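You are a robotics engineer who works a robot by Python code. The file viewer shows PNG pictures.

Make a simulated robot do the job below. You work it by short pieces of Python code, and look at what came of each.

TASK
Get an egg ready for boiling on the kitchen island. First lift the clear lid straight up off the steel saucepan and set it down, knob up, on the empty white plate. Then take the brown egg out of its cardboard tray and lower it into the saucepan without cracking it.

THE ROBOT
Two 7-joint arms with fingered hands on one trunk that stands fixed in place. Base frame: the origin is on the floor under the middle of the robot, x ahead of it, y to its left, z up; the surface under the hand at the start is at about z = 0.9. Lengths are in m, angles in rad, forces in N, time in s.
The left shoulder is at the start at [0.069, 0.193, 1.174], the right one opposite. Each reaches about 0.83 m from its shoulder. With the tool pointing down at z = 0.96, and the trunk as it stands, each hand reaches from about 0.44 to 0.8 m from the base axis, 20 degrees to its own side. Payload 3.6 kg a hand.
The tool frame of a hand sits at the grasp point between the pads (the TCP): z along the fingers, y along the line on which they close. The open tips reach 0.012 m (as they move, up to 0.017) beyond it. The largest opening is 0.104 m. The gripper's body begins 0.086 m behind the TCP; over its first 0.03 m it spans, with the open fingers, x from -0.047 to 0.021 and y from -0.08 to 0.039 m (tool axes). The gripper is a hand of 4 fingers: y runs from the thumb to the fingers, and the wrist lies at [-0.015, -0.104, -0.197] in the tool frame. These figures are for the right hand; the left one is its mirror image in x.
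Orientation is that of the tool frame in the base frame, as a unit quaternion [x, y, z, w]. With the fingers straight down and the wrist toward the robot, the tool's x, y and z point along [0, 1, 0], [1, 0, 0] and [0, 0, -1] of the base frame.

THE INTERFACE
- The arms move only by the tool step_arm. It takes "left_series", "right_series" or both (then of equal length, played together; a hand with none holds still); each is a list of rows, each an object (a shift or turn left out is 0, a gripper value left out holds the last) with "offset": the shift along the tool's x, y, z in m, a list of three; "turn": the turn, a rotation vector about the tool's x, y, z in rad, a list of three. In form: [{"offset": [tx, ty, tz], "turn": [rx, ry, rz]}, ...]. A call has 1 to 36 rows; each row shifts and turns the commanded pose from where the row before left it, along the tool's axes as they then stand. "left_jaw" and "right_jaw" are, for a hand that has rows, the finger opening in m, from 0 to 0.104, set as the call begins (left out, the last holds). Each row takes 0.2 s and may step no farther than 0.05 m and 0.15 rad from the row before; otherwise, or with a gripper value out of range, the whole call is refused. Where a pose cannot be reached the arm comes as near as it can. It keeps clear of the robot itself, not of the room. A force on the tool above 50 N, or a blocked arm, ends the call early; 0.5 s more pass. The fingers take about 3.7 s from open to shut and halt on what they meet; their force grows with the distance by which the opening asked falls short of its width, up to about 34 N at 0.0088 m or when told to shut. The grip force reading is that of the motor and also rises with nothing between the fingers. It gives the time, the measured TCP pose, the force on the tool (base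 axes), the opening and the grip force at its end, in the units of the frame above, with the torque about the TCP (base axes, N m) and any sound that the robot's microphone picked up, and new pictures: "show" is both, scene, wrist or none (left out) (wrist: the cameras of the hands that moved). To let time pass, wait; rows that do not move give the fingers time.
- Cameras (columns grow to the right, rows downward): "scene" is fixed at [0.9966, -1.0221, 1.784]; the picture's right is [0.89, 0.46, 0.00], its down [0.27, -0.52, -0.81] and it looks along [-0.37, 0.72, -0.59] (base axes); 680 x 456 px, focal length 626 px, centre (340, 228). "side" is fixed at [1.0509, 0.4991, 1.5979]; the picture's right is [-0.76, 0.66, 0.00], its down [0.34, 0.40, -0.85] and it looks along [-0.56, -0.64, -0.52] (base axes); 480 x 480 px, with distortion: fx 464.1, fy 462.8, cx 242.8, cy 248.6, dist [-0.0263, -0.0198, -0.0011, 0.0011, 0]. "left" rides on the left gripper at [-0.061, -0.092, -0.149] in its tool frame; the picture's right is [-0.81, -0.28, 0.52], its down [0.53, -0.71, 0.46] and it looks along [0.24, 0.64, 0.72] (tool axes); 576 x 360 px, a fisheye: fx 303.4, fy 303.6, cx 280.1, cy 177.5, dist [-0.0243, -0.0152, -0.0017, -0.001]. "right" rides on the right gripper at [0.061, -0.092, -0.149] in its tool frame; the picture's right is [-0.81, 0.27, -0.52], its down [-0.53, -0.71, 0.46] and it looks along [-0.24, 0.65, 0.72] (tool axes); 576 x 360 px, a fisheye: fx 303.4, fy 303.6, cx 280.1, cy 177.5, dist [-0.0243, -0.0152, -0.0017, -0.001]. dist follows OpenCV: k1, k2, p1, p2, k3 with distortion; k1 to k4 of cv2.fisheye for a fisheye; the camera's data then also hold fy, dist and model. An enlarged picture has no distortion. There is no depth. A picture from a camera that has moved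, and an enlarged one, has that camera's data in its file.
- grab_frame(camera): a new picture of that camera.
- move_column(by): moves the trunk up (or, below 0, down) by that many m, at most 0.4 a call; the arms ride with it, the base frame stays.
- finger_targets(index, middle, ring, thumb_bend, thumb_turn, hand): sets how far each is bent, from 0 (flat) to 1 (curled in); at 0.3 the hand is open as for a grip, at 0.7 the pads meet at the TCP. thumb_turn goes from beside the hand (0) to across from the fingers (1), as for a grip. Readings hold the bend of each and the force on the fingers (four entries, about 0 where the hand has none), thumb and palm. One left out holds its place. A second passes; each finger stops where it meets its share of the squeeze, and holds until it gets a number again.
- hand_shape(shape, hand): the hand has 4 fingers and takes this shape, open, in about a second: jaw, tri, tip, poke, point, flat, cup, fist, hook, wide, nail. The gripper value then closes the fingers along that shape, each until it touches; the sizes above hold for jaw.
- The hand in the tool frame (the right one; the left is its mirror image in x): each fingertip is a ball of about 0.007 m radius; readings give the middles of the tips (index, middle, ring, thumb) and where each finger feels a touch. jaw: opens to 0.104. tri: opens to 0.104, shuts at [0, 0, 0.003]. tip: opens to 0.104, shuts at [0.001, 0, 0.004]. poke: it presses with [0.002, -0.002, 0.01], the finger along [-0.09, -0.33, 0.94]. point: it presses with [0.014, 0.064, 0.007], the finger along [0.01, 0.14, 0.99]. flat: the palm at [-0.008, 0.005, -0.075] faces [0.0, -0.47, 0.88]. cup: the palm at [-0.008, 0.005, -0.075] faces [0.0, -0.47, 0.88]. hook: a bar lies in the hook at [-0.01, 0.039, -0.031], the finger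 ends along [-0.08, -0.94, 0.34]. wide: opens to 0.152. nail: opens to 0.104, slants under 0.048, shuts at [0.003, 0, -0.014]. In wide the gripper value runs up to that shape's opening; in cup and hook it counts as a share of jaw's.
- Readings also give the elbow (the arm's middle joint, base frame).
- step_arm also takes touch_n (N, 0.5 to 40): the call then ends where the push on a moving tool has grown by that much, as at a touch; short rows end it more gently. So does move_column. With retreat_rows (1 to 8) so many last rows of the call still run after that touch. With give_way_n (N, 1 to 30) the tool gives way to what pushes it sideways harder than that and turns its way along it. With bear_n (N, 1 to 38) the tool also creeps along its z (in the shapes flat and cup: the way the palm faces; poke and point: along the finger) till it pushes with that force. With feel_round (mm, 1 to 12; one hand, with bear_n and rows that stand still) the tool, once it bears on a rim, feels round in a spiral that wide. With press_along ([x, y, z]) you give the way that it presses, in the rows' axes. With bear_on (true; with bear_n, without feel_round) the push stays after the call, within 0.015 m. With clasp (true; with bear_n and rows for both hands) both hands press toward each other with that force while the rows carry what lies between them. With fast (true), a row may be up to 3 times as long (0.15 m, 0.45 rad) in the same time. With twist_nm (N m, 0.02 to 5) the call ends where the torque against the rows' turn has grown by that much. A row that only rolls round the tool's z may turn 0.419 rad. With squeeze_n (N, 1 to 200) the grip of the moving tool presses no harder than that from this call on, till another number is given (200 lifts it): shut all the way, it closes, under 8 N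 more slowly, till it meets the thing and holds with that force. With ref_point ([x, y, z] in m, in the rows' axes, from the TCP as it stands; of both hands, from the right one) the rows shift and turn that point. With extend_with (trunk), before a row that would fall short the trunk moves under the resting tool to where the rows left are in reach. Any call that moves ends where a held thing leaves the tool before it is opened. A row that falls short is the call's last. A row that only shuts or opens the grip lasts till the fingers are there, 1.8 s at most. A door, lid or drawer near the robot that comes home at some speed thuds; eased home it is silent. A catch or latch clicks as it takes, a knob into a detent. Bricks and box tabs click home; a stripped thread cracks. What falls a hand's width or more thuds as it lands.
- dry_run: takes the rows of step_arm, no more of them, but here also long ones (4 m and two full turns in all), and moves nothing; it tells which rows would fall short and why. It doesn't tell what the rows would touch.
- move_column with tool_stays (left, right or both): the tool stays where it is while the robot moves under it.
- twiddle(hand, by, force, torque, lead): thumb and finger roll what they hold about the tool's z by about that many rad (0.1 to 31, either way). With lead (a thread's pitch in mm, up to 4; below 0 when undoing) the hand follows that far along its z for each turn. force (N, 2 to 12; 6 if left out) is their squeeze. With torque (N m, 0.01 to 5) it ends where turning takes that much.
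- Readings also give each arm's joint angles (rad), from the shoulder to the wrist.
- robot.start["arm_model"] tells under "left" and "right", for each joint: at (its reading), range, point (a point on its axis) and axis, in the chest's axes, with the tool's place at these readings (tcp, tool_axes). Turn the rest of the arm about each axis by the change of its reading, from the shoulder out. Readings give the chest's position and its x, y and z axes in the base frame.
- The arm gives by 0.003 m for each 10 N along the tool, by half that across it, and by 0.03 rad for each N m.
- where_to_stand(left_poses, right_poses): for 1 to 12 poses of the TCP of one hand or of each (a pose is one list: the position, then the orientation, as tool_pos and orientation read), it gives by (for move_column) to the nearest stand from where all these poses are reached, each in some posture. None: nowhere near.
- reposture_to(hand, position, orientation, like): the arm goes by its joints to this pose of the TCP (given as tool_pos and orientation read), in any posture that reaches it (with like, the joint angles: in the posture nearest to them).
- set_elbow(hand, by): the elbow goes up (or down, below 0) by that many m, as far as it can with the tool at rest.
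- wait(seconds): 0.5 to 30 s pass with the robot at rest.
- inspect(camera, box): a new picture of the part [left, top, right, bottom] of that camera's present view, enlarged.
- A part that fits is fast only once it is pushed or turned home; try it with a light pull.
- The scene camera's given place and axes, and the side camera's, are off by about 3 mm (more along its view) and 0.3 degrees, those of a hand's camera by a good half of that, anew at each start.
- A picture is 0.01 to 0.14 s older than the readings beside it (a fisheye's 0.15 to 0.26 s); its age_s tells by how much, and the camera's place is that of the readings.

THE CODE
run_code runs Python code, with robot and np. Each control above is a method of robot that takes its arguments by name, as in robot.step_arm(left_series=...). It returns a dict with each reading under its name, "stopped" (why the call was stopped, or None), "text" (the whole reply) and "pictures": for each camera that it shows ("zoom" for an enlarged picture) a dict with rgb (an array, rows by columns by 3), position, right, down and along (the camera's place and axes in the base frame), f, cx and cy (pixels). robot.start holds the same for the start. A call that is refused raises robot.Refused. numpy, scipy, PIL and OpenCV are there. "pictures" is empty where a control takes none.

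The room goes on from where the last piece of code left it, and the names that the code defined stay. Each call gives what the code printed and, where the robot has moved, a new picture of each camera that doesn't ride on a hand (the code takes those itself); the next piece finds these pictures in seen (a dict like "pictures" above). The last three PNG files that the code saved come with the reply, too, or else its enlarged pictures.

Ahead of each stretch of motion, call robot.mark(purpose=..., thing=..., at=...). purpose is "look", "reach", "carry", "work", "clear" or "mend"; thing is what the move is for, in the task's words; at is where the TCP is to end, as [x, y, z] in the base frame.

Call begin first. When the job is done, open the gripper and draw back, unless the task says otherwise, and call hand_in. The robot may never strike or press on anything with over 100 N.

Request:
begin()

```text
The code runs in /workdir/runs/start0.
t: 0.0
left_tool_pos: [0.4647, 0.124, 1.1919]
left_orientation: [0.707, 0.707, 0.0, 0.0]
left_force: [1.0, -0.4, 0.9]
left_wrist_torque: [0.0, -0.02, -0.02]
left_gripper_width: 0.1037
left_grasp_force: 0.1
left_shape: jaw
left_bend: [0.3, 0.3, 0.3, 0.3, 0.97]
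left_finger forces: [0.1, 0.0, 0.0, 0.0, 0.0, 0.0]
left_fingertips: [[-0.0057, 0.0585, 0.0024], [0.011, 0.0584, 0.0041], [0.0277, 0.0604, 0.0003], [0.0004, -0.0587, 0.0006]]
left_joint angles: [2.454, 0.787, -1.283, 2.032, 1.464, -1.747, 1.21]
left_elbow: [0.2867, 0.3933, 1.2746]
right_tool_pos: [0.4369, -0.2414, 1.2643]
right_orientation: [0.707, 0.707, 0.0, 0.0]
right_force: [0.5, -0.1, -0.5]
right_wrist_torque: [0.01, 0.03, -0.04]
right_gripper_width: 0.1039
right_grasp_force: 0.0
right_shape: jaw
right_bend: [0.3, 0.3, 0.3, 0.3, 0.97]
right_finger forces: [0.0, 0.0, 0.0, 0.0, 0.1, 0.0]
right_fingertips: [[0.0065, 0.0579, 0.0032], [-0.0102, 0.0584, 0.0037], [-0.0277, 0.0592, 0.0005], [0.0001, -0.0588, 0.0018]]
right_joint angles: [0.429, 2.278, 0.648, 1.906, 2.025, -1.248, 0.712]
right_elbow: [0.1052, -0.4202, 1.3886]
trunk travel left (down, up): [-0.407, 0.13]
chest position: [0.05, 0.0006, 1.1831]
chest axes: [[0.8853, -0.0002, -0.4649], [0.0002, 1.0, 0.0], [0.4649, -0.0001, 0.8853]]
at 0 s; pictures: scene, side
```

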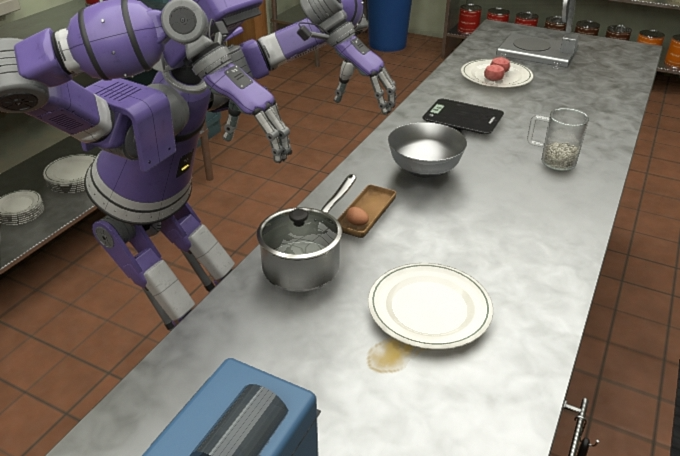

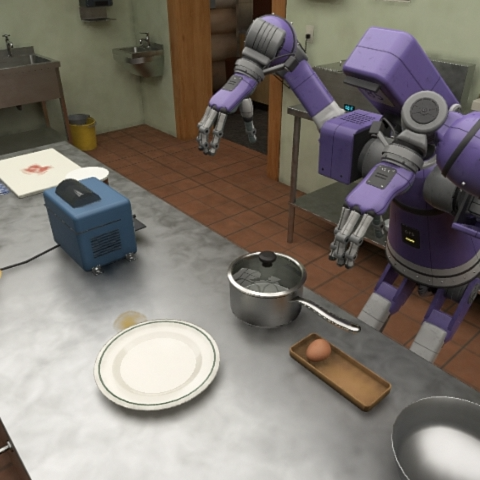

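```python
print(robot.start.keys())
print(robot.start['text'][:300])
for k,p in robot.start['pictures'].items(): print(k,{a:b for a,b in p.items() if a!='rgb'})
from PIL import Image
Z={}
def zoom(cam,box,name):
    r=robot.inspect(camera=cam,box=box)
    p=r['pictures']['zoom']; Z[name]=p
    Image.fromarray(p['rgb']).save(name+'.png')
    print(name,p['rgb'].shape,{a:b for a,b in p.items() if a!='rgb'})
    return p
zoom('scene',[245,165,405,305],'s_pan')
zoom('side',[215,230,375,350],'d_pan')
zoom('side',[275,315,405,420],'d_egg')
print(robot.start['arm_model'])
```

```text
dict_keys(['stopped', 'text', 't', 'left_tool_pos', 'left_orientation', 'left_force', 'left_wrist_torque', 'left_gripper_width', 'left_grasp_force', 'left_shape', 'left_bend', 'left_finger forces', 'left_fingertips', 'left_joint angles', 'left_elbow', 'right_tool_pos', 'right_orientation', 'right_force', 'right_wrist_torque', 'right_gripper_width', 'right_grasp_force', 'right_shape', 'right_bend', 'right_finger forces', 'right_fingertips', 'right_joint angles', 'right_elbow', 'trunk travel left (down, up)', 'chest position', 'chest axes', 'pictures', 'arm_model'])
t: 0.0
left_tool_pos: [0.4647, 0.124, 1.1919]
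left_orientation: [0.707, 0.707, 0.0, 0.0]
left_force: [1.0, -0.4, 0.9]
left_wrist_torque: [0.0, -0.02, -0.02]
left_gripper_width: 0.1037
left_grasp_force: 0.1
left_shape: jaw
left_bend: [0.3, 0.3, 0.3, 0.3, 0.97]
left_finger forces: [0.1, 0.0, 0.0, 0.0,
scene {'position': array([ 0.9966, -1.0221,  1.784 ]), 'right': array([0.8898, 0.4563, 0.    ]), 'down': array([ 0.268 , -0.5227, -0.8093]), 'along': array([-0.3693,  0.7201, -0.5874]), 'f': 626.4, 'cx': 340.0, 'cy': 228.0, 'age_s': 0.019}
right {'position': array([ 0.3462, -0.1788,  1.4112]), 'right': array([ 0.2742, -0.8108,  0.5173]), 'down': array([-0.7134, -0.5322, -0.4559]), 'along': array([ 0.6449, -0.244 , -0.7243]), 'f': 303.4, 'cx': 280.1, 'cy': 177.5, 'fy': 303.6, 'dist': array([-0.0243, -0.0152, -0.0017, -0.001 ]), 'model': 'fisheye', 'age_s': 0.173}
left {'position': array([0.3739, 0.0629, 1.3404]), 'right': array([-0.2761, -0.8102, -0.5171]), 'down': array([-0.7126,  0.5335, -0.4557]), 'along': array([ 0.6451,  0.2427, -0.7246]), 'f': 303.4, 'cx': 280.1, 'cy': 177.5, 'fy': 303.6, 'dist': array([-0.0243, -0.0152, -0.0017, -0.001 ]), 'model': 'fisheye', 'age_s': 0.238}
side {'position': array([1.0509, 0.4991, 1.5979]), 'right': array([-0.7554,  0.6553,  0.    ]), 'down': array([ 0.3431,  0.3955, -0.852 ]), 'along': array([-0.5583, -0.6436, -0.5236]), 'f': 464.1, 'cx': 242.8, 'cy': 248.6, 'fy': 462.8, 'dist': array([-0.0263, -0.0198, -0.0011,  0.0011,  0.    ]), 'model': 'radial', 'age_s': 0.025}
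s_pan (456, 680, 3) {'position': array([ 0.9966, -1.0221,  1.784 ]), 'right': array([0.8898, 0.4563, 0.    ]), 'down': array([ 0.268 , -0.5227, -0.8093]), 'along': array([-0.3693,  0.7201, -0.5874]), 'f': 2040.4, 'cx': 388.9, 'cy': 205.2, 'age_s': 0.019}
d_pan (480, 480, 3) {'position': array([1.0509, 0.4991, 1.5979]), 'right': array([-0.7554,  0.6553,  0.    ]), 'down': array([ 0.3431,  0.3955, -0.852 ]), 'along': array([-0.5583, -0.6436, -0.5236]), 'f': 1388.2, 'cx': 83.3, 'cy': 115.0, 'age_s': 0.025}
d_egg (480, 480, 3) {'position': array([1.0509, 0.4991, 1.5979]), 'right': array([-0.7554,  0.6553,  0.    ]), 'down': array([ 0.3431,  0.3955, -0.852 ]), 'along': array([-0.5583, -0.6436, -0.5236]), 'f': 1697.7, 'cx': -118.0, 'cy': -199.4, 'age_s': 0.025}
{'left': {'at': [2.45341, 0.78679, -1.28194, 2.03139, 1.46363, -1.74707, 1.21004], 'range': [[-1.15192, 2.96706], [-0.40143, 2.56563], [-2.56563, 2.56563], [0.03491, 2.51327], [-2.86234, 2.86234], [-2.00713, 2.00713], [-3.00197, 3.00197]], 'point': [[0.02, 0.1246, 0.0], [0.02, 0.1926, 0.0], [0.062, 0.2589, 0.051], [0.1661, 0.3938, 0.1907], [0.1796, 0.3186, 0.25], [0.1776, 0.1382, 0.3262], [0.2273, 0.1382, 0.3027]], 'axis': [[0.0, -1.0, 0.0], [-0.7724, 0.0, 0.6351], [-0.4485, -0.7081, -0.5454], [0.8685, -0.2011, -0.453], [0.0102, 0.9211, -0.3893], [-0.3999, -0.3531, -0.8458], [-0.9041, 0.0002, 0.4274]], 'slides': [False, False, False, False, False, False, False], 'tcp': [0.3617, 0.1232, 0.2002], 'tool_axes': [[0.0002, 1.0, -0.0001], [0.8854, -0.0001, 0.4648], [0.4648, -0.0002, -0.8854]]}, 'right': {'at': [0.42935, 2.27783, 0.64804, 1.9052, 2.02458, -1.24791, 0.71227], 'range': [[-1.15192, 2.96706], [-0.40143, 2.56563], [-2.56563, 2.56563], [0.03491, 2.51327], [-2.86234, 2.86234], [-2.00713, 2.00713], [-3.00197, 3.00197]],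 'point': [[0.02, -0.1246, 0.0], [0.02, -0.1926, 0.0], [-0.0053, -0.2638, 0.0553], [-0.0488, -0.4184, 0.2061], [0.0035, -0.3784, 0.2769], [0.1197, -0.2571, 0.3776], [0.1694, -0.257, 0.3541]], 'axis': [[0.0, -1.0, 0.0], [-0.9092, 0.0, -0.4163], [-0.2704, -0.7603, 0.5907], [-0.8011, 0.518, 0.2999], [0.5931, 0.6199, 0.5138], [0.279, -0.7569, 0.591], [0.9044, 0.0002, -0.4267]], 'slides': [False, False, False, False, False, False, False], 'tcp': [0.3039, -0.242, 0.2516], 'tool_axes': [[-0.0002, 1.0, 0.0], [0.885, 0.0002, 0.4655], [0.4655, 0.0001, -0.885]]}}
at 0 s; pictures: s_pan.png, d_pan.png, d_egg.png
```

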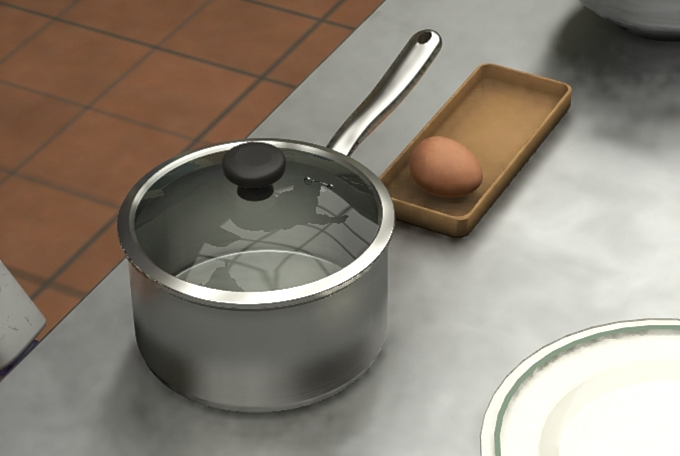

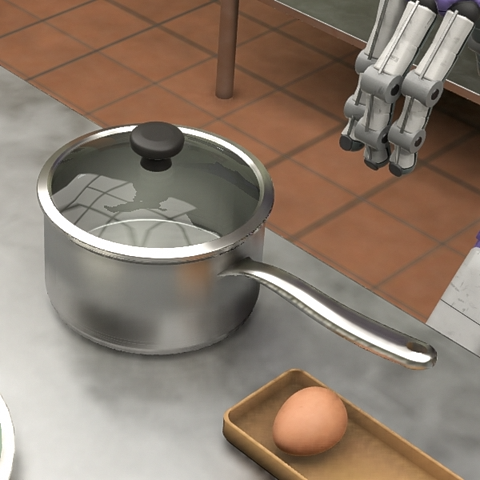

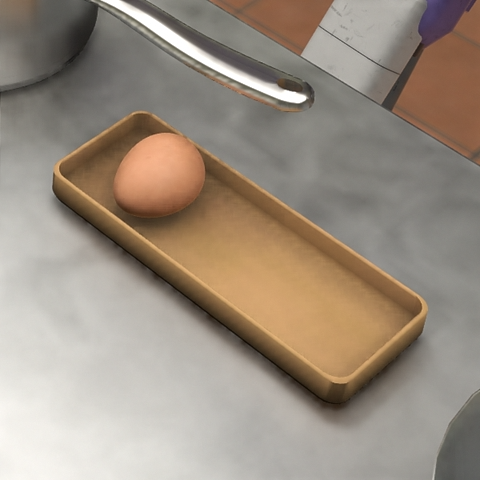

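```python
zoom('scene',[270,195,330,235],'s_knob')
zoom('side',[247,240,287,280],'d_knob')
zoom('scene',[330,190,400,237],'s_egg')
zoom('side',[293,325,343,375],'d_egg2')
zoom('scene',[350,250,510,360],'s_plate')
zoom('side',[85,295,230,440],'d_plate')
def cat(names,fn):
    ims=[Z[n]['rgb'] for n in names]
    h=max(i.shape[0] for i in ims)
    Image.fromarray(np.hstack([np.pad(i,((0,h-i.shape[0]),(0,0),(0,0))) for i in ims])).save(fn)
for c in ['left','right']:
    Z[c+'0']=robot.grab_frame(camera=c)['pictures'][c]
cat(['s_knob','d_knob'],'a.png');cat(['s_egg','d_egg2'],'b.png');cat(['left0','right0'],'c.png')
```

```text
s_knob (456, 680, 3) {'position': array([ 0.9966, -1.0221,  1.784 ]), 'right': array([0.8898, 0.4563, 0.    ]), 'down': array([ 0.268 , -0.5227, -0.8093]), 'along': array([-0.3693,  0.7201, -0.5874]), 'f': 7099.5, 'cx': 793.3, 'cy': 375.3, 'age_s': 0.019}
d_knob (480, 480, 3) {'position': array([1.0509, 0.4991, 1.5979]), 'right': array([-0.7554,  0.6553,  0.    ]), 'down': array([ 0.3431,  0.3955, -0.852 ]), 'along': array([-0.5583, -0.6436, -0.5236]), 'f': 5561.5, 'cx': -50.0, 'cy': 102.9, 'age_s': 0.025}
s_egg (456, 680, 3) {'position': array([ 0.9966, -1.0221,  1.784 ]), 'right': array([0.8898, 0.4563, 0.    ]), 'down': array([ 0.268 , -0.5227, -0.8093]), 'along': array([-0.3693,  0.7201, -0.5874]), 'f': 6077.7, 'cx': 97.4, 'cy': 368.7, 'age_s': 0.019}
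d_egg2 (480, 480, 3) {'position': array([1.0509, 0.4991, 1.5979]), 'right': array([-0.7554,  0.6553,  0.    ]), 'down': array([ 0.3431,  0.3955, -0.852 ]), 'along': array([-0.5583, -0.6436, -0.5236]), 'f': 4402.5, 'cx': -475.2, 'cy': -727.8, 'age_s': 0.025}
s_plate (456, 680, 3) {'position': array([ 0.9966, -1.0221,  1.784 ]), 'right': array([0.8898, 0.4563, 0.    ]), 'down': array([ 0.268 , -0.5227, -0.8093]), 'along': array([-0.3693,  0.7201, -0.5874]), 'f': 2596.8, 'cx': -33.1, 'cy': -91.2, 'age_s': 0.019}
d_plate (480, 480, 3) {'position': array([1.0509, 0.4991, 1.5979]), 'right': array([-0.7554,  0.6553,  0.    ]), 'down': array([ 0.3431,  0.3955, -0.852 ]), 'along': array([-0.5583, -0.6436, -0.5236]), 'f': 1508.0, 'cx': 520.2, 'cy': -151.2, 'age_s': 0.025}
at 0 s; pictures: a.png, b.png, c.png
```

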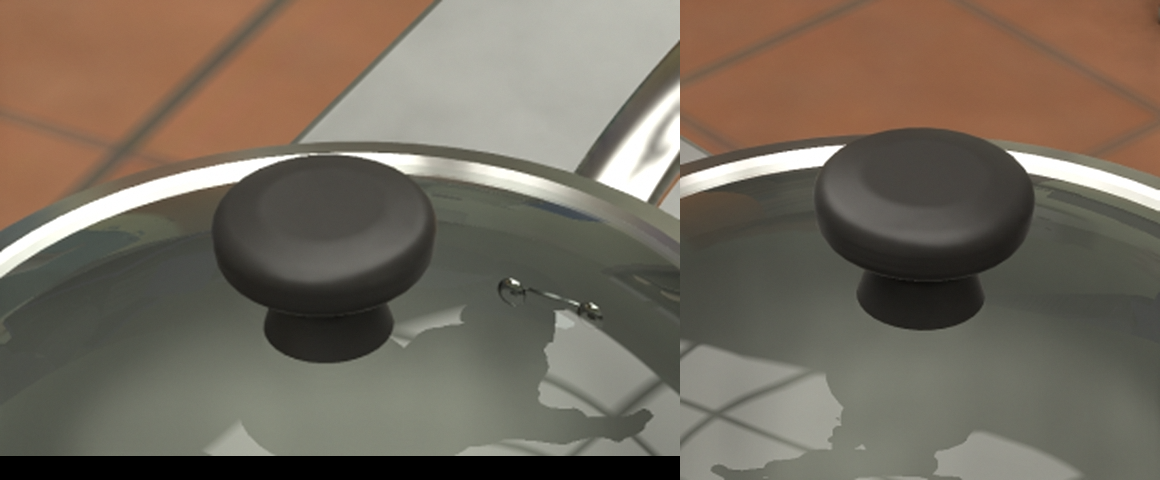

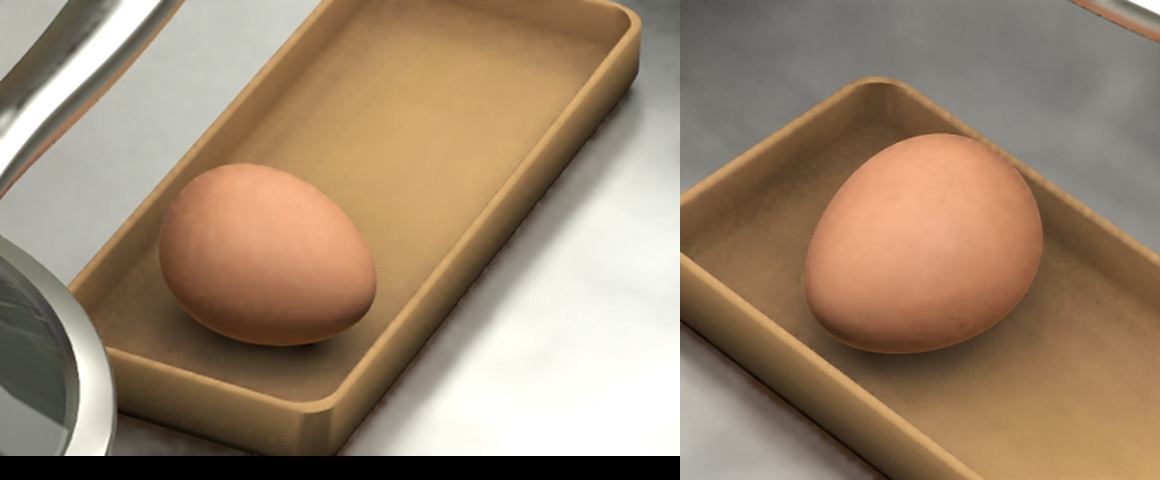

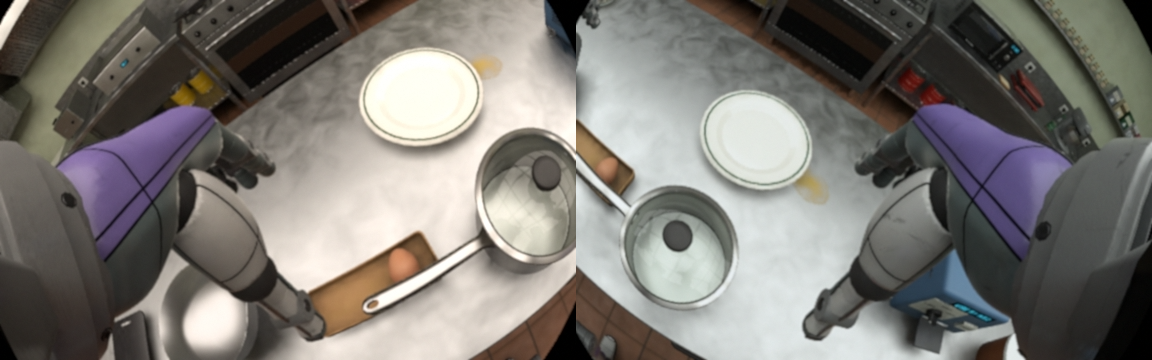

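```python
import cv2
def ray(p,u,v):
    if 'dist' in p and p.get('model')=='fisheye':
        K=np.array([[p['f'],0,p['cx']],[0,p['fy'],p['cy']],[0,0,1]])
        x,y=cv2.fisheye.undistortPoints(np.array([[[u,v]]],float),K,np.array(p['dist'],float))[0,0]
    elif 'dist' in p:
        K=np.array([[p['f'],0,p['cx']],[0,p['fy'],p['cy']],[0,0,1]])
        x,y=cv2.undistortPoints(np.array([[[u,v]]],float),K,np.array(p['dist'],float))[0,0]
    else:
        x,y=(u-p['cx'])/p['f'],(v-p['cy'])/p.get('fy',p['f'])
    d=x*np.array(p['right'])+y*np.array(p['down'])+np.array(p['along'])
    return np.array(p['position']),d/np.linalg.norm(d)
def tri(*obs):
    A=np.zeros((3,3));b=np.zeros(3);R=[]
    for n,u,v in obs:
        o,d=ray(Z[n],u,v);M=np.eye(3)-np.outer(d,d);A+=M;b+=M@o;R.append((o,M))
    X=np.linalg.solve(A,b)
    return X.round(4),[round(np.linalg.norm(M@(X-o))*1000,1) for o,M in R]
def onz(n,u,v,z):
    o,d=ray(Z[n],u,v);return o+d*(z-o[2])/d[2]
def proj(p,X):
    X=np.atleast_2d(X)-np.array(p['position'])
    c=np.stack([X@p['right'],X@p['down'],X@p['along']],1)
    if 'dist' in p:
        K=np.array([[p['f'],0,p['cx']],[0,p['fy'],p['cy']],[0,0,1]])
        if p['model']=='fisheye':
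            return cv2.fisheye.projectPoints(c[None],np.zeros(3),np.zeros(3),K,np.array(p['dist'],float))[0][0]
        return cv2.projectPoints(c,np.zeros(3),np.zeros(3),K,np.array(p['dist'],float))[0][:,0]
    return np.stack([c[:,0]/c[:,2]*p['f']+p['cx'],c[:,1]/c[:,2]*p['f']+p['cy']],1)
print('knob top',tri(('s_knob',322,202),('d_knob',925-680,173)))
print('knob mid',tri(('s_knob',324,235),('d_knob',924-680,203)))
print('knob base',tri(('s_knob',329,326),('d_knob',921-680,295)))
print('egg',tri(('s_egg',266,255),('d_egg2',924-680,244)))
zoom('left',[300,215,470,345],'l_egg')
zoom('right',[30,170,190,320],'r_pan')
zoom('right',[100,70,260,210],'r_plate')
zoom('left',[450,115,576,285],'l_pan')
cat(['l_egg','r_pan'],'a.png');cat(['s_plate','d_plate'],'b.png');cat(['r_plate','l_pan'],'c.png')
```

```text
knob top (array([ 0.4399, -0.1195,  1.0524]), [np.float64(3.1), np.float64(3.1)])
knob mid (array([ 0.4399, -0.1196,  1.0455]), [np.float64(2.8), np.float64(2.8)])
knob base (array([ 0.44  , -0.1195,  1.0251]), [np.float64(2.8), np.float64(2.8)])
egg (array([0.4808, 0.0787, 0.9334]), [np.float64(3.3), np.float64(3.3)])
l_egg (576, 576, 3) {'position': array([0.3739, 0.0629, 1.3404]), 'right': array([-0.2761, -0.8102, -0.5171]), 'down': array([-0.7126,  0.5335, -0.4557]), 'along': array([ 0.6451,  0.2427, -0.7246]), 'f': 719.0, 'cx': -47.7, 'cy': -31.5, 'age_s': 0.238}
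r_pan (576, 576, 3) {'position': array([ 0.3462, -0.1788,  1.4112]), 'right': array([ 0.2742, -0.8108,  0.5173]), 'down': array([-0.7134, -0.5322, -0.4559]), 'along': array([ 0.6449, -0.244 , -0.7243]), 'f': 568.2, 'cx': 750.2, 'cy': 83.8, 'age_s': 0.173}
r_plate (576, 576, 3) {'position': array([ 0.3462, -0.1788,  1.4112]), 'right': array([ 0.2742, -0.8108,  0.5173]), 'down': array([-0.7134, -0.5322, -0.4559]), 'along': array([ 0.6449, -0.244 , -0.7243]), 'f': 872.3, 'cx': 633.9, 'cy': 422.6, 'age_s': 0.173}
l_pan (576, 576, 3) {'position': array([0.3739, 0.0629, 1.3404]), 'right': array([-0.2761, -0.8102, -0.5171]), 'down': array([-0.7126,  0.5335, -0.4557]), 'along': array([ 0.6451,  0.2427, -0.7246]), 'f': 475.6, 'cx': -302.5, 'cy': 213.5, 'age_s': 0.238}
at 0 s; pictures: a.png, b.png, c.png
```

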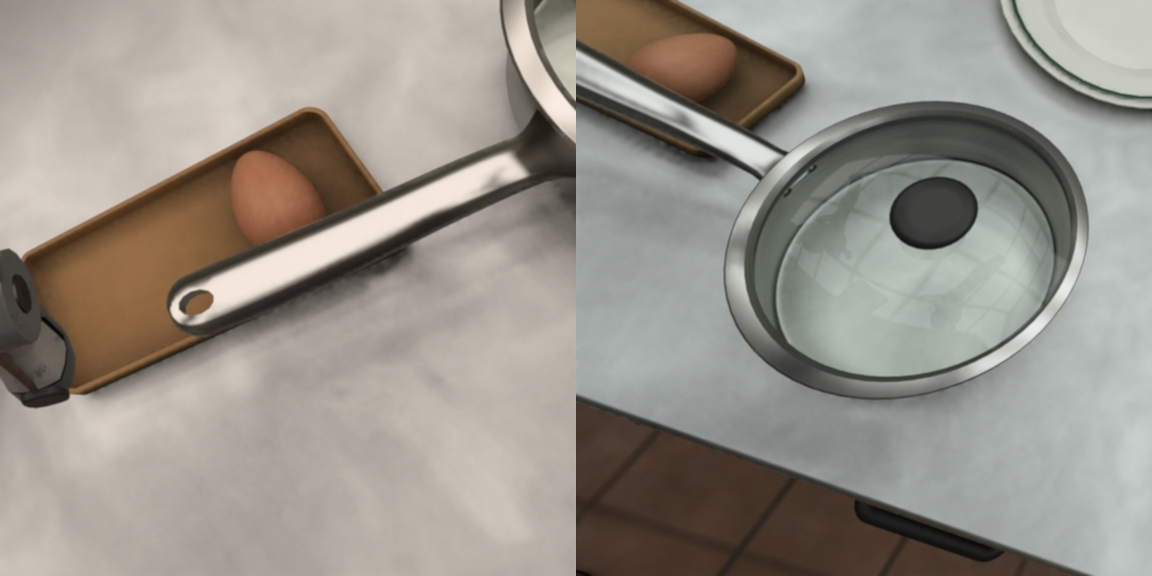

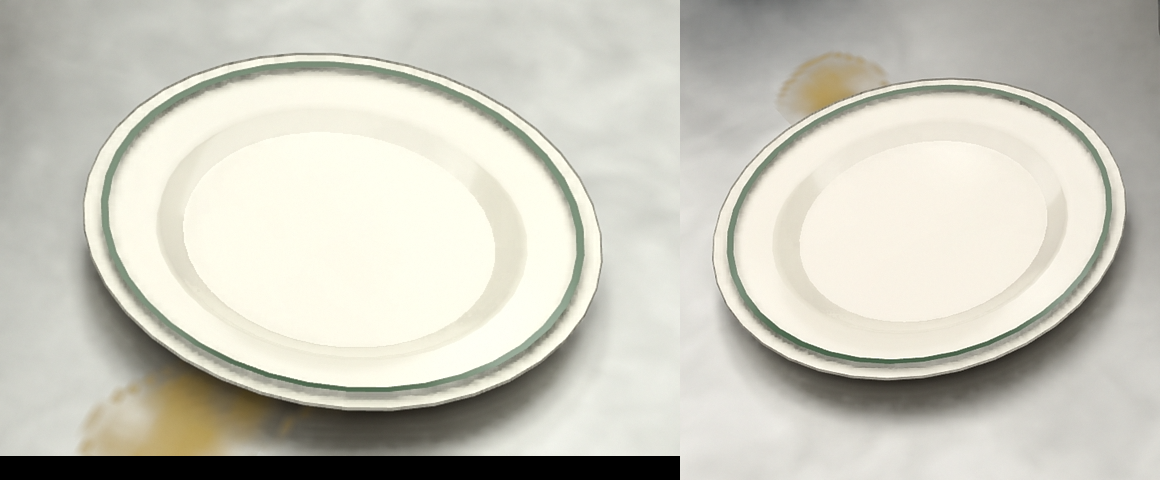

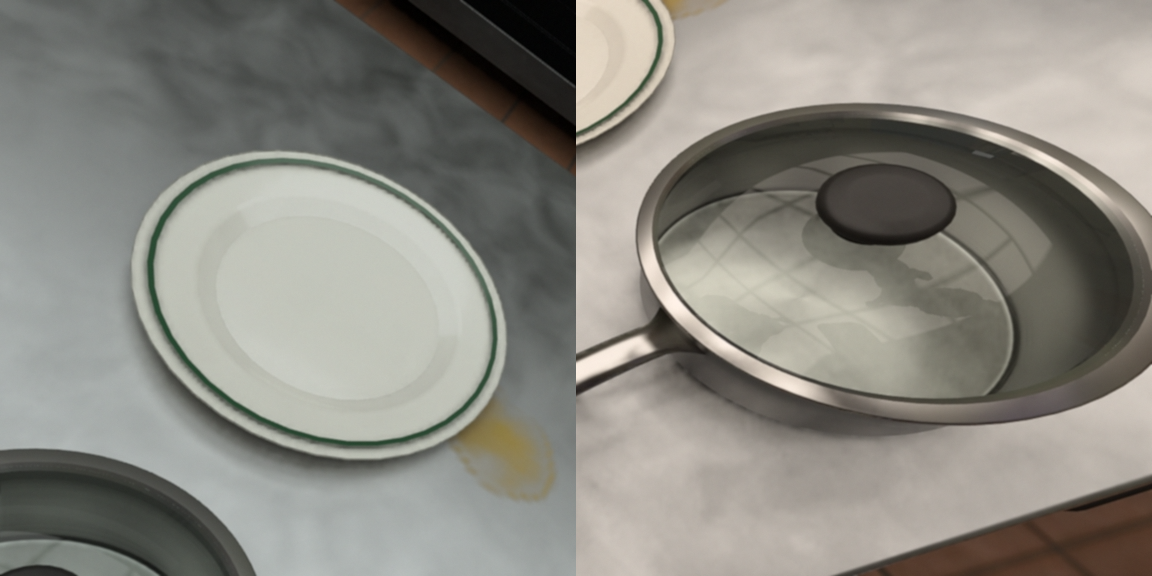

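```python
from scipy.optimize import least_squares
def fitc(obs,x0):
    def res(x):
        return [np.linalg.norm(onz(n,u,v,x[2])[:2]-x[:2])-x[3] for n,pts in obs.items() for u,v in pts]
    r=least_squares(res,x0);return r.x.round(4),(r.fun*1000).round(1)
print('knob',tri(('s_knob',324,235),('d_knob',924-680,203),('r_pan',934-576,213),('l_pan',885-576,204)))
print('knob hand',tri(('r_pan',934-576,213),('l_pan',885-576,204)))
print('lid',fitc({'s_pan':[(118,222),(395,215),(255,139),(255,307),(150,281),(360,272)],'d_pan':[(37,190),(274,195),(150,124),(160,261)],
 'r_pan':[(724-576,272),(1089-576,218),(935-576,101),(880-576,398)],'l_pan':[(637-576,237),(860-576,103),(950-576,424)]},[.44,-.12,1.0,.085]))
print('plate',fitc({'s_plate':[(84,210),(602,255),(315,53),(370,410)],'d_plate':[(713-680,258),(1126-680,195),(945-680,79),(885-680,380)],'r_plate':[(132,268),(507,335),(275,151),(355,460)]},[.7,-.1,.92,.12]))
print('plate well',fitc({'s_plate':[(183,225),(495,250),(320,132),(350,346)],'d_plate':[(800-680,243),(1047-680,213),(935-680,141),(905-680,322)],'r_plate':[(217,285),(439,328),(305,217),(345,399)]},[.7,-.1,.91,.07]))
print('plate well top',fitc({'s_plate':[(157,220),(527,250),(320,108),(355,359)],'d_plate':[(776-680,245),(1068-680,208),(935-680,121),(905-680,332)],'r_plate':[(197,275),(459,332),(300,196),(345,412)]},[.7,-.1,.91,.07]))
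print('pan floor',fitc({'s_pan':[(180,273),(215,256),(260,250),(310,254),(340,265)],'d_pan':[(90,231),(150,219),(215,234)],'r_pan':[(776-576,290),(940-576,160),(1054-576,255),(830-576,200)],'l_pan':[(660-576,240),(780-576,191),(1013-576,330),(975-576,260)]},[.44,-.12,.91,.07]))
print('handle hole',tri(('s_pan',424,37),('d_egg',290,85),('l_egg',197,302)))
print('handle root',tri(('s_pan',338,148),('d_pan',250,266),('l_egg',520,158),('r_pan',768-576,160)))
print('tray c1 (+x,-y)',tri(('s_pan',462,219),('d_egg',55,168),('l_egg',317,108),('r_pan',805-576,76)))
print('tray c2 (+x,+y)',tri(('s_pan',570,86),('d_egg',337,383)))
print('tray c3 (-x,+y)',tri(('s_pan',483,65),('d_egg',427,304),('l_egg',77,392)))
print('tray c4',onz('d_egg',140,111,.925))
print('tray bottom c2',tri(('s_pan',570,107),('d_egg',335,403)))
print('stain',tri(('scene0',388,357),('side0',131,322)) if 0 else '')
for n,u,v in [('s_egg',266,255),('d_egg2',244,244),('l_egg',278,203),('r_pan',683-576,68)]:
    print(n,[onz(n,u,v,z).round(4) for z in (.925,.93,.935)])
```

```text
knob (array([ 0.4389, -0.117 ,  1.0429]), [np.float64(3.5), np.float64(4.3), np.float64(1.9), np.float64(4.8)])
knob hand (array([ 0.4406, -0.1168,  1.0338]), [np.float64(0.9), np.float64(0.9)])
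lid (array([ 0.4382, -0.1167,  1.0021,  0.089 ]), array([ 2.1, -1.2,  5. ,  0. ,  1.5, -3.9,  5.3, -4.6,  0. ,  3.5, -2.6,
        0.2, -3.1, -0.9,  4. , -4.3, -1. ]))
plate (array([ 0.7349, -0.1157,  0.9248,  0.1238]), array([ 0.4, -0.3,  5.6, -1.9,  6. , -5. ,  0.3,  2.3, -0.3, -3.8, -5.8,
        2.5]))
plate well (array([ 0.7347, -0.1158,  0.9138,  0.0748]), array([ 0.9,  0.1,  4.3, -2.9,  6. , -5.4, -0.1,  2.3,  0.8, -3.1, -5.5,
        2.7]))
plate well top (array([ 0.7352, -0.1161,  0.9197,  0.0878]), array([ 0.9,  1. ,  3.7, -2.6,  5.7, -4.7, -0.2,  1.2,  0.6, -3.5, -5. ,
        2.7]))
pan floor (array([ 0.4399, -0.1144,  0.9188,  0.077 ]), array([ 3.8,  3.7,  0.4, -0.2, -0.9,  3.1, -1. , -3.8,  0.8, -3.2,  4.4,
       -3.3,  3.9, -2.1, -2. , -3.8]))
handle hole (array([0.4399, 0.126 , 1.0066]), [np.float64(3.9), np.float64(4.0), np.float64(1.2)])
handle root (array([ 0.4409, -0.0148,  0.9893]), [np.float64(6.8), np.float64(5.5), np.float64(5.7), np.float64(7.2)])
tray c1 (+x,-y) (array([0.5141, 0.0335, 0.925 ]), [np.float64(4.4), np.float64(3.6), np.float64(4.6), np.float64(5.8)])
tray c2 (+x,+y) (array([0.5175, 0.2259, 0.9288]), [np.float64(4.8), np.float64(4.8)])
tray c3 (-x,+y) (array([0.4421, 0.2243, 0.9269]), [np.float64(4.1), np.float64(3.5), np.float64(2.2)])
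tray c4 [0.44635065 0.03189398 0.925     ]
tray bottom c2 (array([0.5171, 0.2257, 0.9113]), [np.float64(2.6), np.float64(2.6)])
stain 
s_egg [array([0.4718, 0.0925, 0.925 ]), array([0.4748, 0.086 , 0.93  ]), array([0.4779, 0.0795, 0.935 ])]
d_egg2 [array([0.4779, 0.0743, 0.925 ]), array([0.4822, 0.0775, 0.93  ]), array([0.4865, 0.0806, 0.935 ])]
l_egg [array([0.4818, 0.0815, 0.925 ]), array([0.4805, 0.0813, 0.93  ]), array([0.4792, 0.0811, 0.935 ])]
r_pan [array([0.479 , 0.0793, 0.925 ]), array([0.4776, 0.0766, 0.93  ]), array([0.4763, 0.074 , 0.935 ])]
at 0 s; pictures: none, as the robot has not moved
```

```python
from scipy.spatial.transform import Rotation as Rot, Slerp
S=robot.start
def tips(r,h):
    return np.array(r[h+'_tool_pos'])+Rot.from_quat(r[h+'_orientation']).apply(np.array(r[h+'_fingertips']))
zoom('scene',[210,105,300,170],'s_rh');zoom('scene',[320,62,410,122],'s_lh')
zoom('side',[190,105,265,165],'d_rh');zoom('side',[320,225,400,285],'d_lh')
def mark(n,P,col=(255,0,0),p=None,r=3):
    im=Z[n]['rgb'].copy()
    for u,v in proj(p or Z[n],P): cv2.circle(im,(int(round(u)),int(round(v))),r,col,-1)
    return im
Image.fromarray(np.hstack([mark('s_rh',tips(S,'right')),mark('s_lh',tips(S,'left'))])).save('a.png')
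Image.fromarray(np.hstack([mark('d_rh',tips(S,'right')),mark('d_lh',tips(S,'left'))])).save('b.png')
Image.fromarray(cv2.resize(np.hstack([mark('left0',tips(S,'left'),r=1)[120:,180:400],mark('right0',tips(S,'right'),r=1)[120:,180:400]]),None,fx=3,fy=3)).save('c.png')
```

```text
s_rh (456, 680, 3) {'position': array([ 0.9966, -1.0221,  1.784 ]), 'right': array([0.8898, 0.4563, 0.    ]), 'down': array([ 0.268 , -0.5227, -0.8093]), 'along': array([-0.3693,  0.7201, -0.5874]), 'f': 4394.6, 'cx': 936.3, 'cy': 862.9, 'age_s': 0.019}
s_lh (456, 680, 3) {'position': array([ 0.9966, -1.0221,  1.784 ]), 'right': array([0.8898, 0.4563, 0.    ]), 'down': array([ 0.268 , -0.5227, -0.8093]), 'along': array([-0.3693,  0.7201, -0.5874]), 'f': 4733.0, 'cx': 151.1, 'cy': 1255.6, 'age_s': 0.019}
d_rh (480, 480, 3) {'position': array([1.0509, 0.4991, 1.5979]), 'right': array([-0.7554,  0.6553,  0.    ]), 'down': array([ 0.3431,  0.3955, -0.852 ]), 'along': array([-0.5583, -0.6436, -0.5236]), 'f': 2963.2, 'cx': 338.2, 'cy': 968.3, 'age_s': 0.025}
d_lh (480, 480, 3) {'position': array([1.0509, 0.4991, 1.5979]), 'right': array([-0.7554,  0.6553,  0.    ]), 'down': array([ 0.3431,  0.3955, -0.852 ]), 'along': array([-0.5583, -0.6436, -0.5236]), 'f': 2771.9, 'cx': -461.3, 'cy': 201.0, 'age_s': 0.025}
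at 0 s; pictures: a.png, b.png, c.png
```

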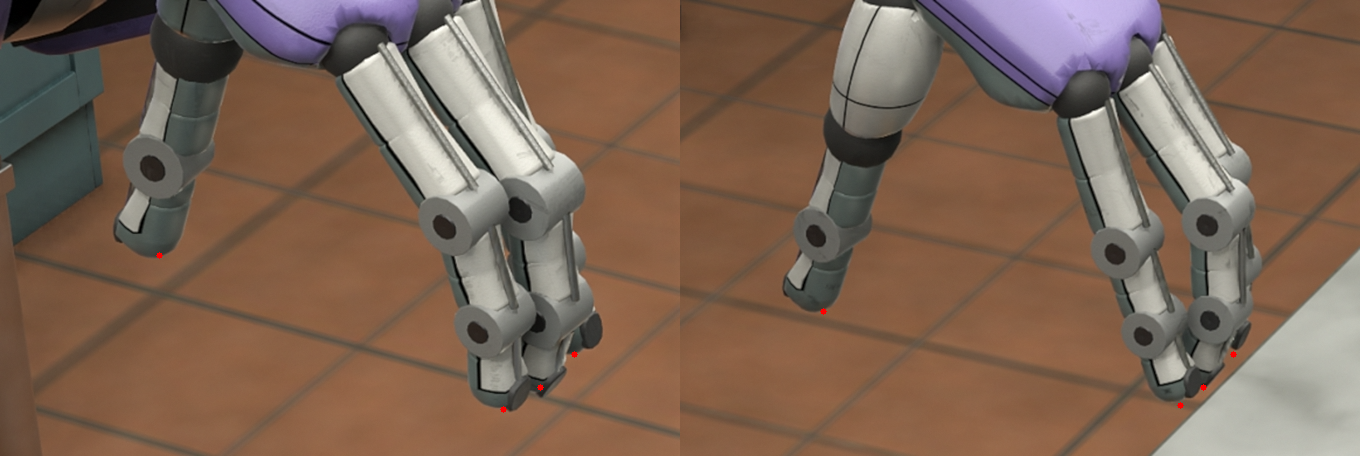

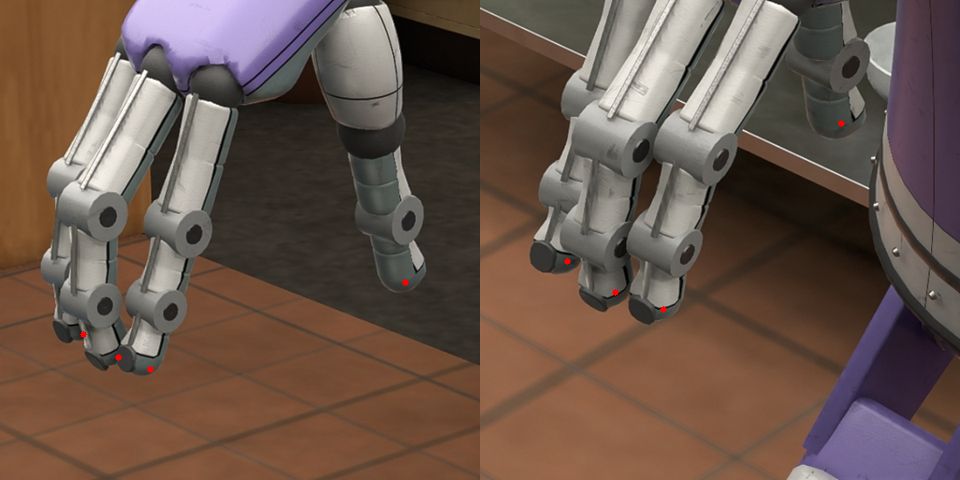

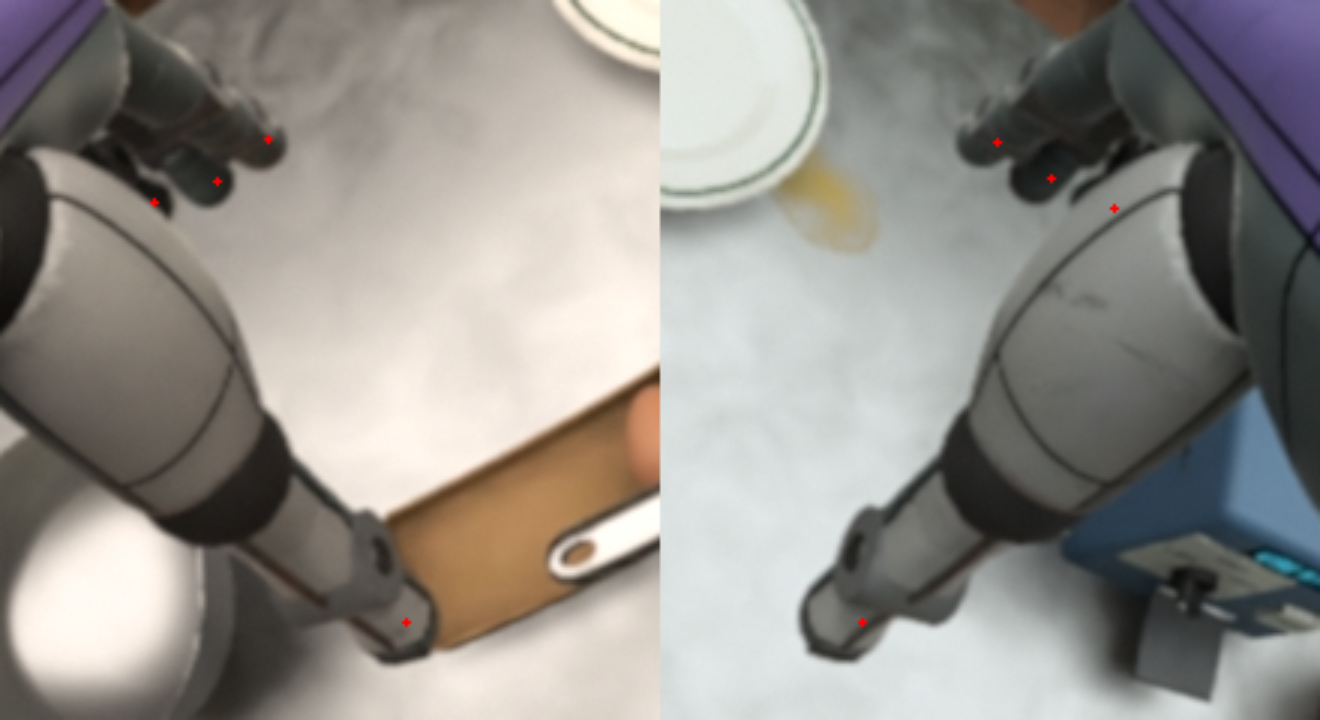

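```python
def camof(n):
    return {'s':'scene','d':'side','l':'left','r':'right'}[n[0]]
cams=['scene','side','left','right']
CORR={c:np.zeros(6) for c in cams}
def cp(n,corr=None):
    p=dict(Z[n]);c=(corr or CORR)[camof(n)]
    R=np.array([p['right'],p['down'],p['along']]).T
    p['position']=np.array(p['position'])+R@c[:3]
    R2=R@Rot.from_rotvec(c[3:]).as_matrix()
    p['right'],p['down'],p['along']=R2.T
    return p
TR,TL=tips(S,'right'),tips(S,'left')
ctrl=[('s_rh',152,229,TR[3]),('s_rh',497,381,TR[2]),('s_lh',134,287,TL[3]),('s_lh',490,376,TL[0]),
('d_rh',402,272,TR[3]),('d_rh',146,355,TR[0]),('d_lh',354,115,TL[3]),('d_lh',179,298,TL[2]),
('left0',180+207/3,120+180/3,TL[1]),('left0',180+262/3,120+145/3,TL[0]),('left0',180+400/3,120+622/3,TL[3]),
('right0',180+322/3,120+140/3,TR[0]),('right0',180+376/3,120+176/3,TR[1]),('right0',180+178/3,120+620/3,TR[3])]
PT={'knobmid':[('s_knob',324,235),('d_knob',244,203),('r_pan',358,213),('l_pan',309,204)],
'knobtop':[('s_knob',322,202),('d_knob',245,173)],
'knobbase':[('s_knob',329,326),('d_knob',241,295)],
'egg':[('s_egg',266,255),('d_egg2',244,244)],
'hole':[('s_pan',424,37),('d_egg',290,85),('l_egg',197,302)],
'c1':[('s_pan',462,219),('d_egg',57,168),('l_egg',316,110),('r_pan',803-576,76)],
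'c2':[('s_pan',569,86),('d_egg',337,381)],
'c3':[('s_pan',483,66),('d_egg',425,304),('l_egg',77,391)]}
CI={'lid':({'s_pan':[(118,222),(395,215),(255,139),(255,305),(150,281),(360,274)],'d_pan':[(37,190),(274,195),(150,124),(160,260)],
 'r_pan':[(724-576,272),(1089-576,218),(935-576,101),(880-576,398)],'l_pan':[(637-576,237),(860-576,103),(950-576,424)]},[.44,-.12,1.0,.085]),
'plate':({'s_plate':[(84,210),(602,255),(315,53),(370,410)],'d_plate':[(713-680,258),(1126-680,195),(945-680,79),(885-680,380)],'r_plate':[(132,268),(507,335),(275,151),(355,460)]},[.7,-.1,.92,.12]),
'well':({'s_plate':[(183,225),(495,250),(320,132),(350,346)],'d_plate':[(800-680,243),(1047-680,213),(935-680,141),(905-680,322)],'r_plate':[(217,285),(439,328),(305,217),(345,399)]},[.7,-.1,.91,.07]),
'welltop':({'s_plate':[(157,220),(527,250),(320,108),(355,359)],'d_plate':[(776-680,245),(1068-680,208),(935-680,121),(905-680,332)],'r_plate':[(197,275),(459,332),(300,196),(345,412)]},[.7,-.1,.91,.07]),
'floor':({'s_pan':[(180,273),(215,256),(260,250),(310,254),(340,265)],'d_pan':[(90,231),(150,219),(215,234)],'r_pan':[(776-576,290),(940-576,160),(1054-576,255),(830-576,200)],'l_pan':[(660-576,240),(780-576,191),(1013-576,330),(975-576,260)]},[.44,-.12,.91,.07])}
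def BA():
    x0=np.concatenate([np.zeros(24)]+[tri(*o)[0] for o in PT.values()]+[fitc(*o)[0] for o in CI.values()])
    def res(x):
        corr={c:x[6*i:6*i+6] for i,c in enumerate(cams)};r=[]
        P={}
        def g(n):
            if n not in P:P[n]=cp(n,corr)
            return P[n]
        for c in cams:
            k=1 if c in('scene','side') else .6
            r+=list(corr[c]/(k*np.array([.003,.003,.005,.005,.005,.005])))
        for n,u,v,X in ctrl:
            o,d=ray(g(n),u,v);r+=list(np.cross(X-o,d)/.002)
        i=24
        for obs in PT.values():
            X=x[i:i+3];i+=3
            for n,u,v in obs:
                o,d=ray(g(n),u,v);r+=list(np.cross(X-o,d)/.001)
        for obs,_ in CI.values():
            X=x[i:i+4];i+=4
            for n,pts in obs.items():
                for u,v in pts:
                    o,d=ray(g(n),u,v);q=o+d*(X[2]-o[2])/d[2];r.append((np.linalg.norm(q[:2]-X[:2])-X[3])/.001)
        return np.array(r)
    s=least_squares(res,x0,x_scale=.001,loss='soft_l1');x=s.x
    sd=np.sqrt(np.diag(np.linalg.inv(s.jac.T@s.jac)))
    for i,c in enumerate(cams):CORR[c]=x[6*i:6*i+6];print(c,CORR[c].round(4))
    i=24
    for k in PT:print(k,x[i:i+3].round(4),sd[i:i+3].round(4));i+=3
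    for k in CI:print(k,x[i:i+4].round(4),sd[i:i+4].round(4));i+=4
    print('rms',np.sqrt(np.mean(s.fun**2)),np.abs(s.fun).max())
BA()
def tri2(*obs):
    A=np.zeros((3,3));b=np.zeros(3);R=[]
    for n,u,v in obs:
        o,d=ray(cp(n),u,v);M=np.eye(3)-np.outer(d,d);A+=M;b+=M@o;R.append((o,M))
    X=np.linalg.solve(A,b)
    return X.round(4),[float(round(np.linalg.norm(M@(X-o))*1000,1)) for o,M in R]
def onz2(n,u,v,z):
    o,d=ray(cp(n),u,v);return (o+d*(z-o[2])/d[2]).round(4)
```

```text
scene [ 0.0014  0.0001 -0.0003 -0.0059  0.0006  0.0005]
side [ 0.0003  0.0008  0.0018 -0.0033  0.0019 -0.002 ]
left [ 0.0008 -0.0011 -0.0037  0.0002  0.0018 -0.0006]
right [ 0.0032 -0.0002 -0.0036  0.0007  0.001   0.0034]
knobmid [ 0.4394 -0.1186  1.0383] [0.001  0.001  0.0013]
knobtop [ 0.4397 -0.1187  1.0453] [0.0012 0.0012 0.0014]
knobbase [ 0.4398 -0.1188  1.0179] [0.0012 0.0012 0.0014]
egg [0.4805 0.0794 0.9254] [0.0013 0.0013 0.0017]
hole [0.4398 0.1261 0.9991] [0.0011 0.0011 0.0015]
c1 [0.515  0.0345 0.9193] [0.0012 0.0012 0.0016]
c2 [0.5167 0.2262 0.9208] [0.0015 0.0015 0.0018]
c3 [0.4422 0.2252 0.9185] [0.0013 0.0015 0.0018]
lid [ 0.4398 -0.1184  0.9963  0.0897] [0.0009 0.0009 0.0011 0.0003]
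plate [ 0.738  -0.1167  0.9196  0.1244] [0.0012 0.0012 0.0014 0.0004]
well [ 0.7379 -0.1167  0.9085  0.0751] [0.0013 0.0012 0.0014 0.0004]
welltop [ 0.7384 -0.117   0.9144  0.0882] [0.0013 0.0012 0.0014 0.0004]
floor [ 0.4395 -0.1177  0.9072  0.0814] [0.0011 0.001  0.0016 0.0007]
rms 0.4551136937799605 2.095206675867239
at 0 s; pictures: none, as the robot has not moved
```

```python
R0=Rot.from_quat([2**-.5,2**-.5,0,0])
def yawR(deg): return Rot.from_euler('z',deg,degrees=True)*R0
def rows_of(p0,r0,poses):
    out=[];p=np.array(p0,float);r=r0
    for q,s in poses:
        out.append({'offset':[float(a) for a in r.inv().apply(np.array(q)-p)],'turn':[float(a) for a in (r.inv()*s).as_rotvec()]});p=np.array(q,float);r=s
    return out
def pose(r,h): return np.array(r[h+'_tool_pos']),Rot.from_quat(r[h+'_orientation'])
for yaw in (0,20,35):
    R=yawR(yaw)
    ps=[([.44,-.119,1.10],R),([.44,-.119,1.033],R),([.44,-.119,1.11],R),([.738,-.117,1.06],R),([.738,-.117,.95],R),([.738,-.117,1.05],R),([.6,-.33,1.15],R)]
    print(yaw,robot.dry_run(right_series=rows_of(*pose(S,'right'),ps))['text'])
for yaw in (-90,-80,-70):
    R=yawR(yaw)
    ps=[([.485,.08,1.05],R),([.481,.08,.925],R),([.481,.08,1.05],R),([.44,-.119,1.05],R),([.44,-.119,.925],R)]
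    print(yaw,robot.dry_run(left_series=rows_of(*pose(S,'left'),ps))['text'])
# egg outline
EO={'s_egg':[(159,240),(165,205),(190,177),(240,163),(290,173),(335,203),(368,245),(377,278),(368,312),(335,337),(290,346),(240,339),(195,317),(168,281)],
'd_egg2':[(u-680,v) for u,v in [(805,275),(815,225),(845,178),(890,145),(945,133),(995,148),(1030,187),(1043,235),(1030,285),(995,323),(945,346),(895,353),(845,342),(815,315)]],
'l_egg':[(231,190),(236,163),(255,150),(280,156),(305,175),(321,200),(238,222),(250,243)]}
def eggpts(x,nt=60,nf=72):
    c=x[:3];yaw,pit,a,b,k=x[3:]
    t=np.linspace(0,np.pi,nt)[:,None];f=np.linspace(0,2*np.pi,nf)[None]
    r=b*np.sin(t)*(1-k*np.cos(t))
    P=np.stack([a*np.cos(t)+0*f,r*np.cos(f),r*np.sin(f)],-1).reshape(-1,3)
    return Rot.from_euler('ZY',[yaw,pit]).apply(P)+c
from scipy.spatial import ConvexHull
def fitegg(EO,x0=[.4805,.0794,.925,0,0,.028,.022,.1]):
    def res(x):
        P=eggpts(x);r=[]
        for n,pts in EO.items():
            p=cp(n);H=ConvexHull(proj(p,P)).equations
            sc=((x[:3]-p['position'])@p['along'])/p['f']
            r+=list((np.array(pts)@H[:,:2].T+H[:,2]).max(1)*sc*1000)
        return r
    s=least_squares(res,x0,x_scale=[.001]*3+[.05,.05,.001,.001,.05],diff_step=None);print(s.x.round(4),np.abs(s.fun).max());return s.x
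EGG=fitegg(EO)
print('handle edges',[onz2('l_egg',u,v,.997) for u,v in [(200,268),(222,328),(330,215),(350,272),(167,305)]])
```

```text
0 right hand would fall short: row 4, 5, 6, 7 (row 4: joint 2 at its end (1 is at the shoulder); short by 0.096 m and 0.0 rad; another posture of the arm reaches the last pose; with extend_with the robot looks for a place from which the rows are in reach)
right fingertips at the last pose, as now bent (base frame): [[0.659, -0.325, 1.147], [0.66, -0.342, 1.146], [0.66, -0.359, 1.15], [0.542, -0.331, 1.148]]
20 right hand would fall short: row 4, 5, 6, 7 (row 4: joint 2 at its end (1 is at the shoulder); short by 0.076 m and 0.0 rad; another posture of the arm reaches the last pose; with extend_with the robot looks for a place from which the rows are in reach)
right fingertips at the last pose, as now bent (base frame): [[0.653, -0.305, 1.147], [0.66, -0.321, 1.146], [0.666, -0.337, 1.15], [0.545, -0.351, 1.148]]
35 right hand would fall short: row 4, 5, 6, 7 (row 4: joint 2 at its end (1 is at the shoulder); short by 0.079 m and 0.0 rad; another posture of the arm reaches the last pose; with extend_with the robot looks for a place from which the rows are in reach)
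right fingertips at the last pose, as now bent (base frame): [[0.645, -0.292, 1.147], [0.655, -0.306, 1.146], [0.665, -0.32, 1.15], [0.552, -0.364, 1.148]]
-90 every row is in reach
left fingertips at the last pose, as now bent (base frame): [[0.434, -0.178, 0.922], [0.451, -0.179, 0.921], [0.468, -0.18, 0.925], [0.44, -0.061, 0.923]]
-80 every row is in reach
left fingertips at the last pose, as now bent (base frame): [[0.444, -0.178, 0.922], [0.461, -0.176, 0.921], [0.478, -0.174, 0.925], [0.43, -0.062, 0.923]]
-70 every row is in reach
left fingertips at the last pose, as now bent (base frame): [[0.454, -0.176, 0.922], [0.471, -0.172, 0.921], [0.487, -0.167, 0.925], [0.42, -0.064, 0.923]]
[ 0.4817  0.0795  0.9249 -0.0842  0.077   0.0286  0.0212  0.1417] 1.3206818645344558
handle edges [array([0.452 , 0.1189, 0.997 ]), array([0.4278, 0.1221, 0.997 ]), array([0.4487, 0.0601, 0.997 ]), array([0.427 , 0.0658, 0.997 ]), array([0.4445, 0.1394, 0.997 ])]
at 0 s; pictures: scene, side
```

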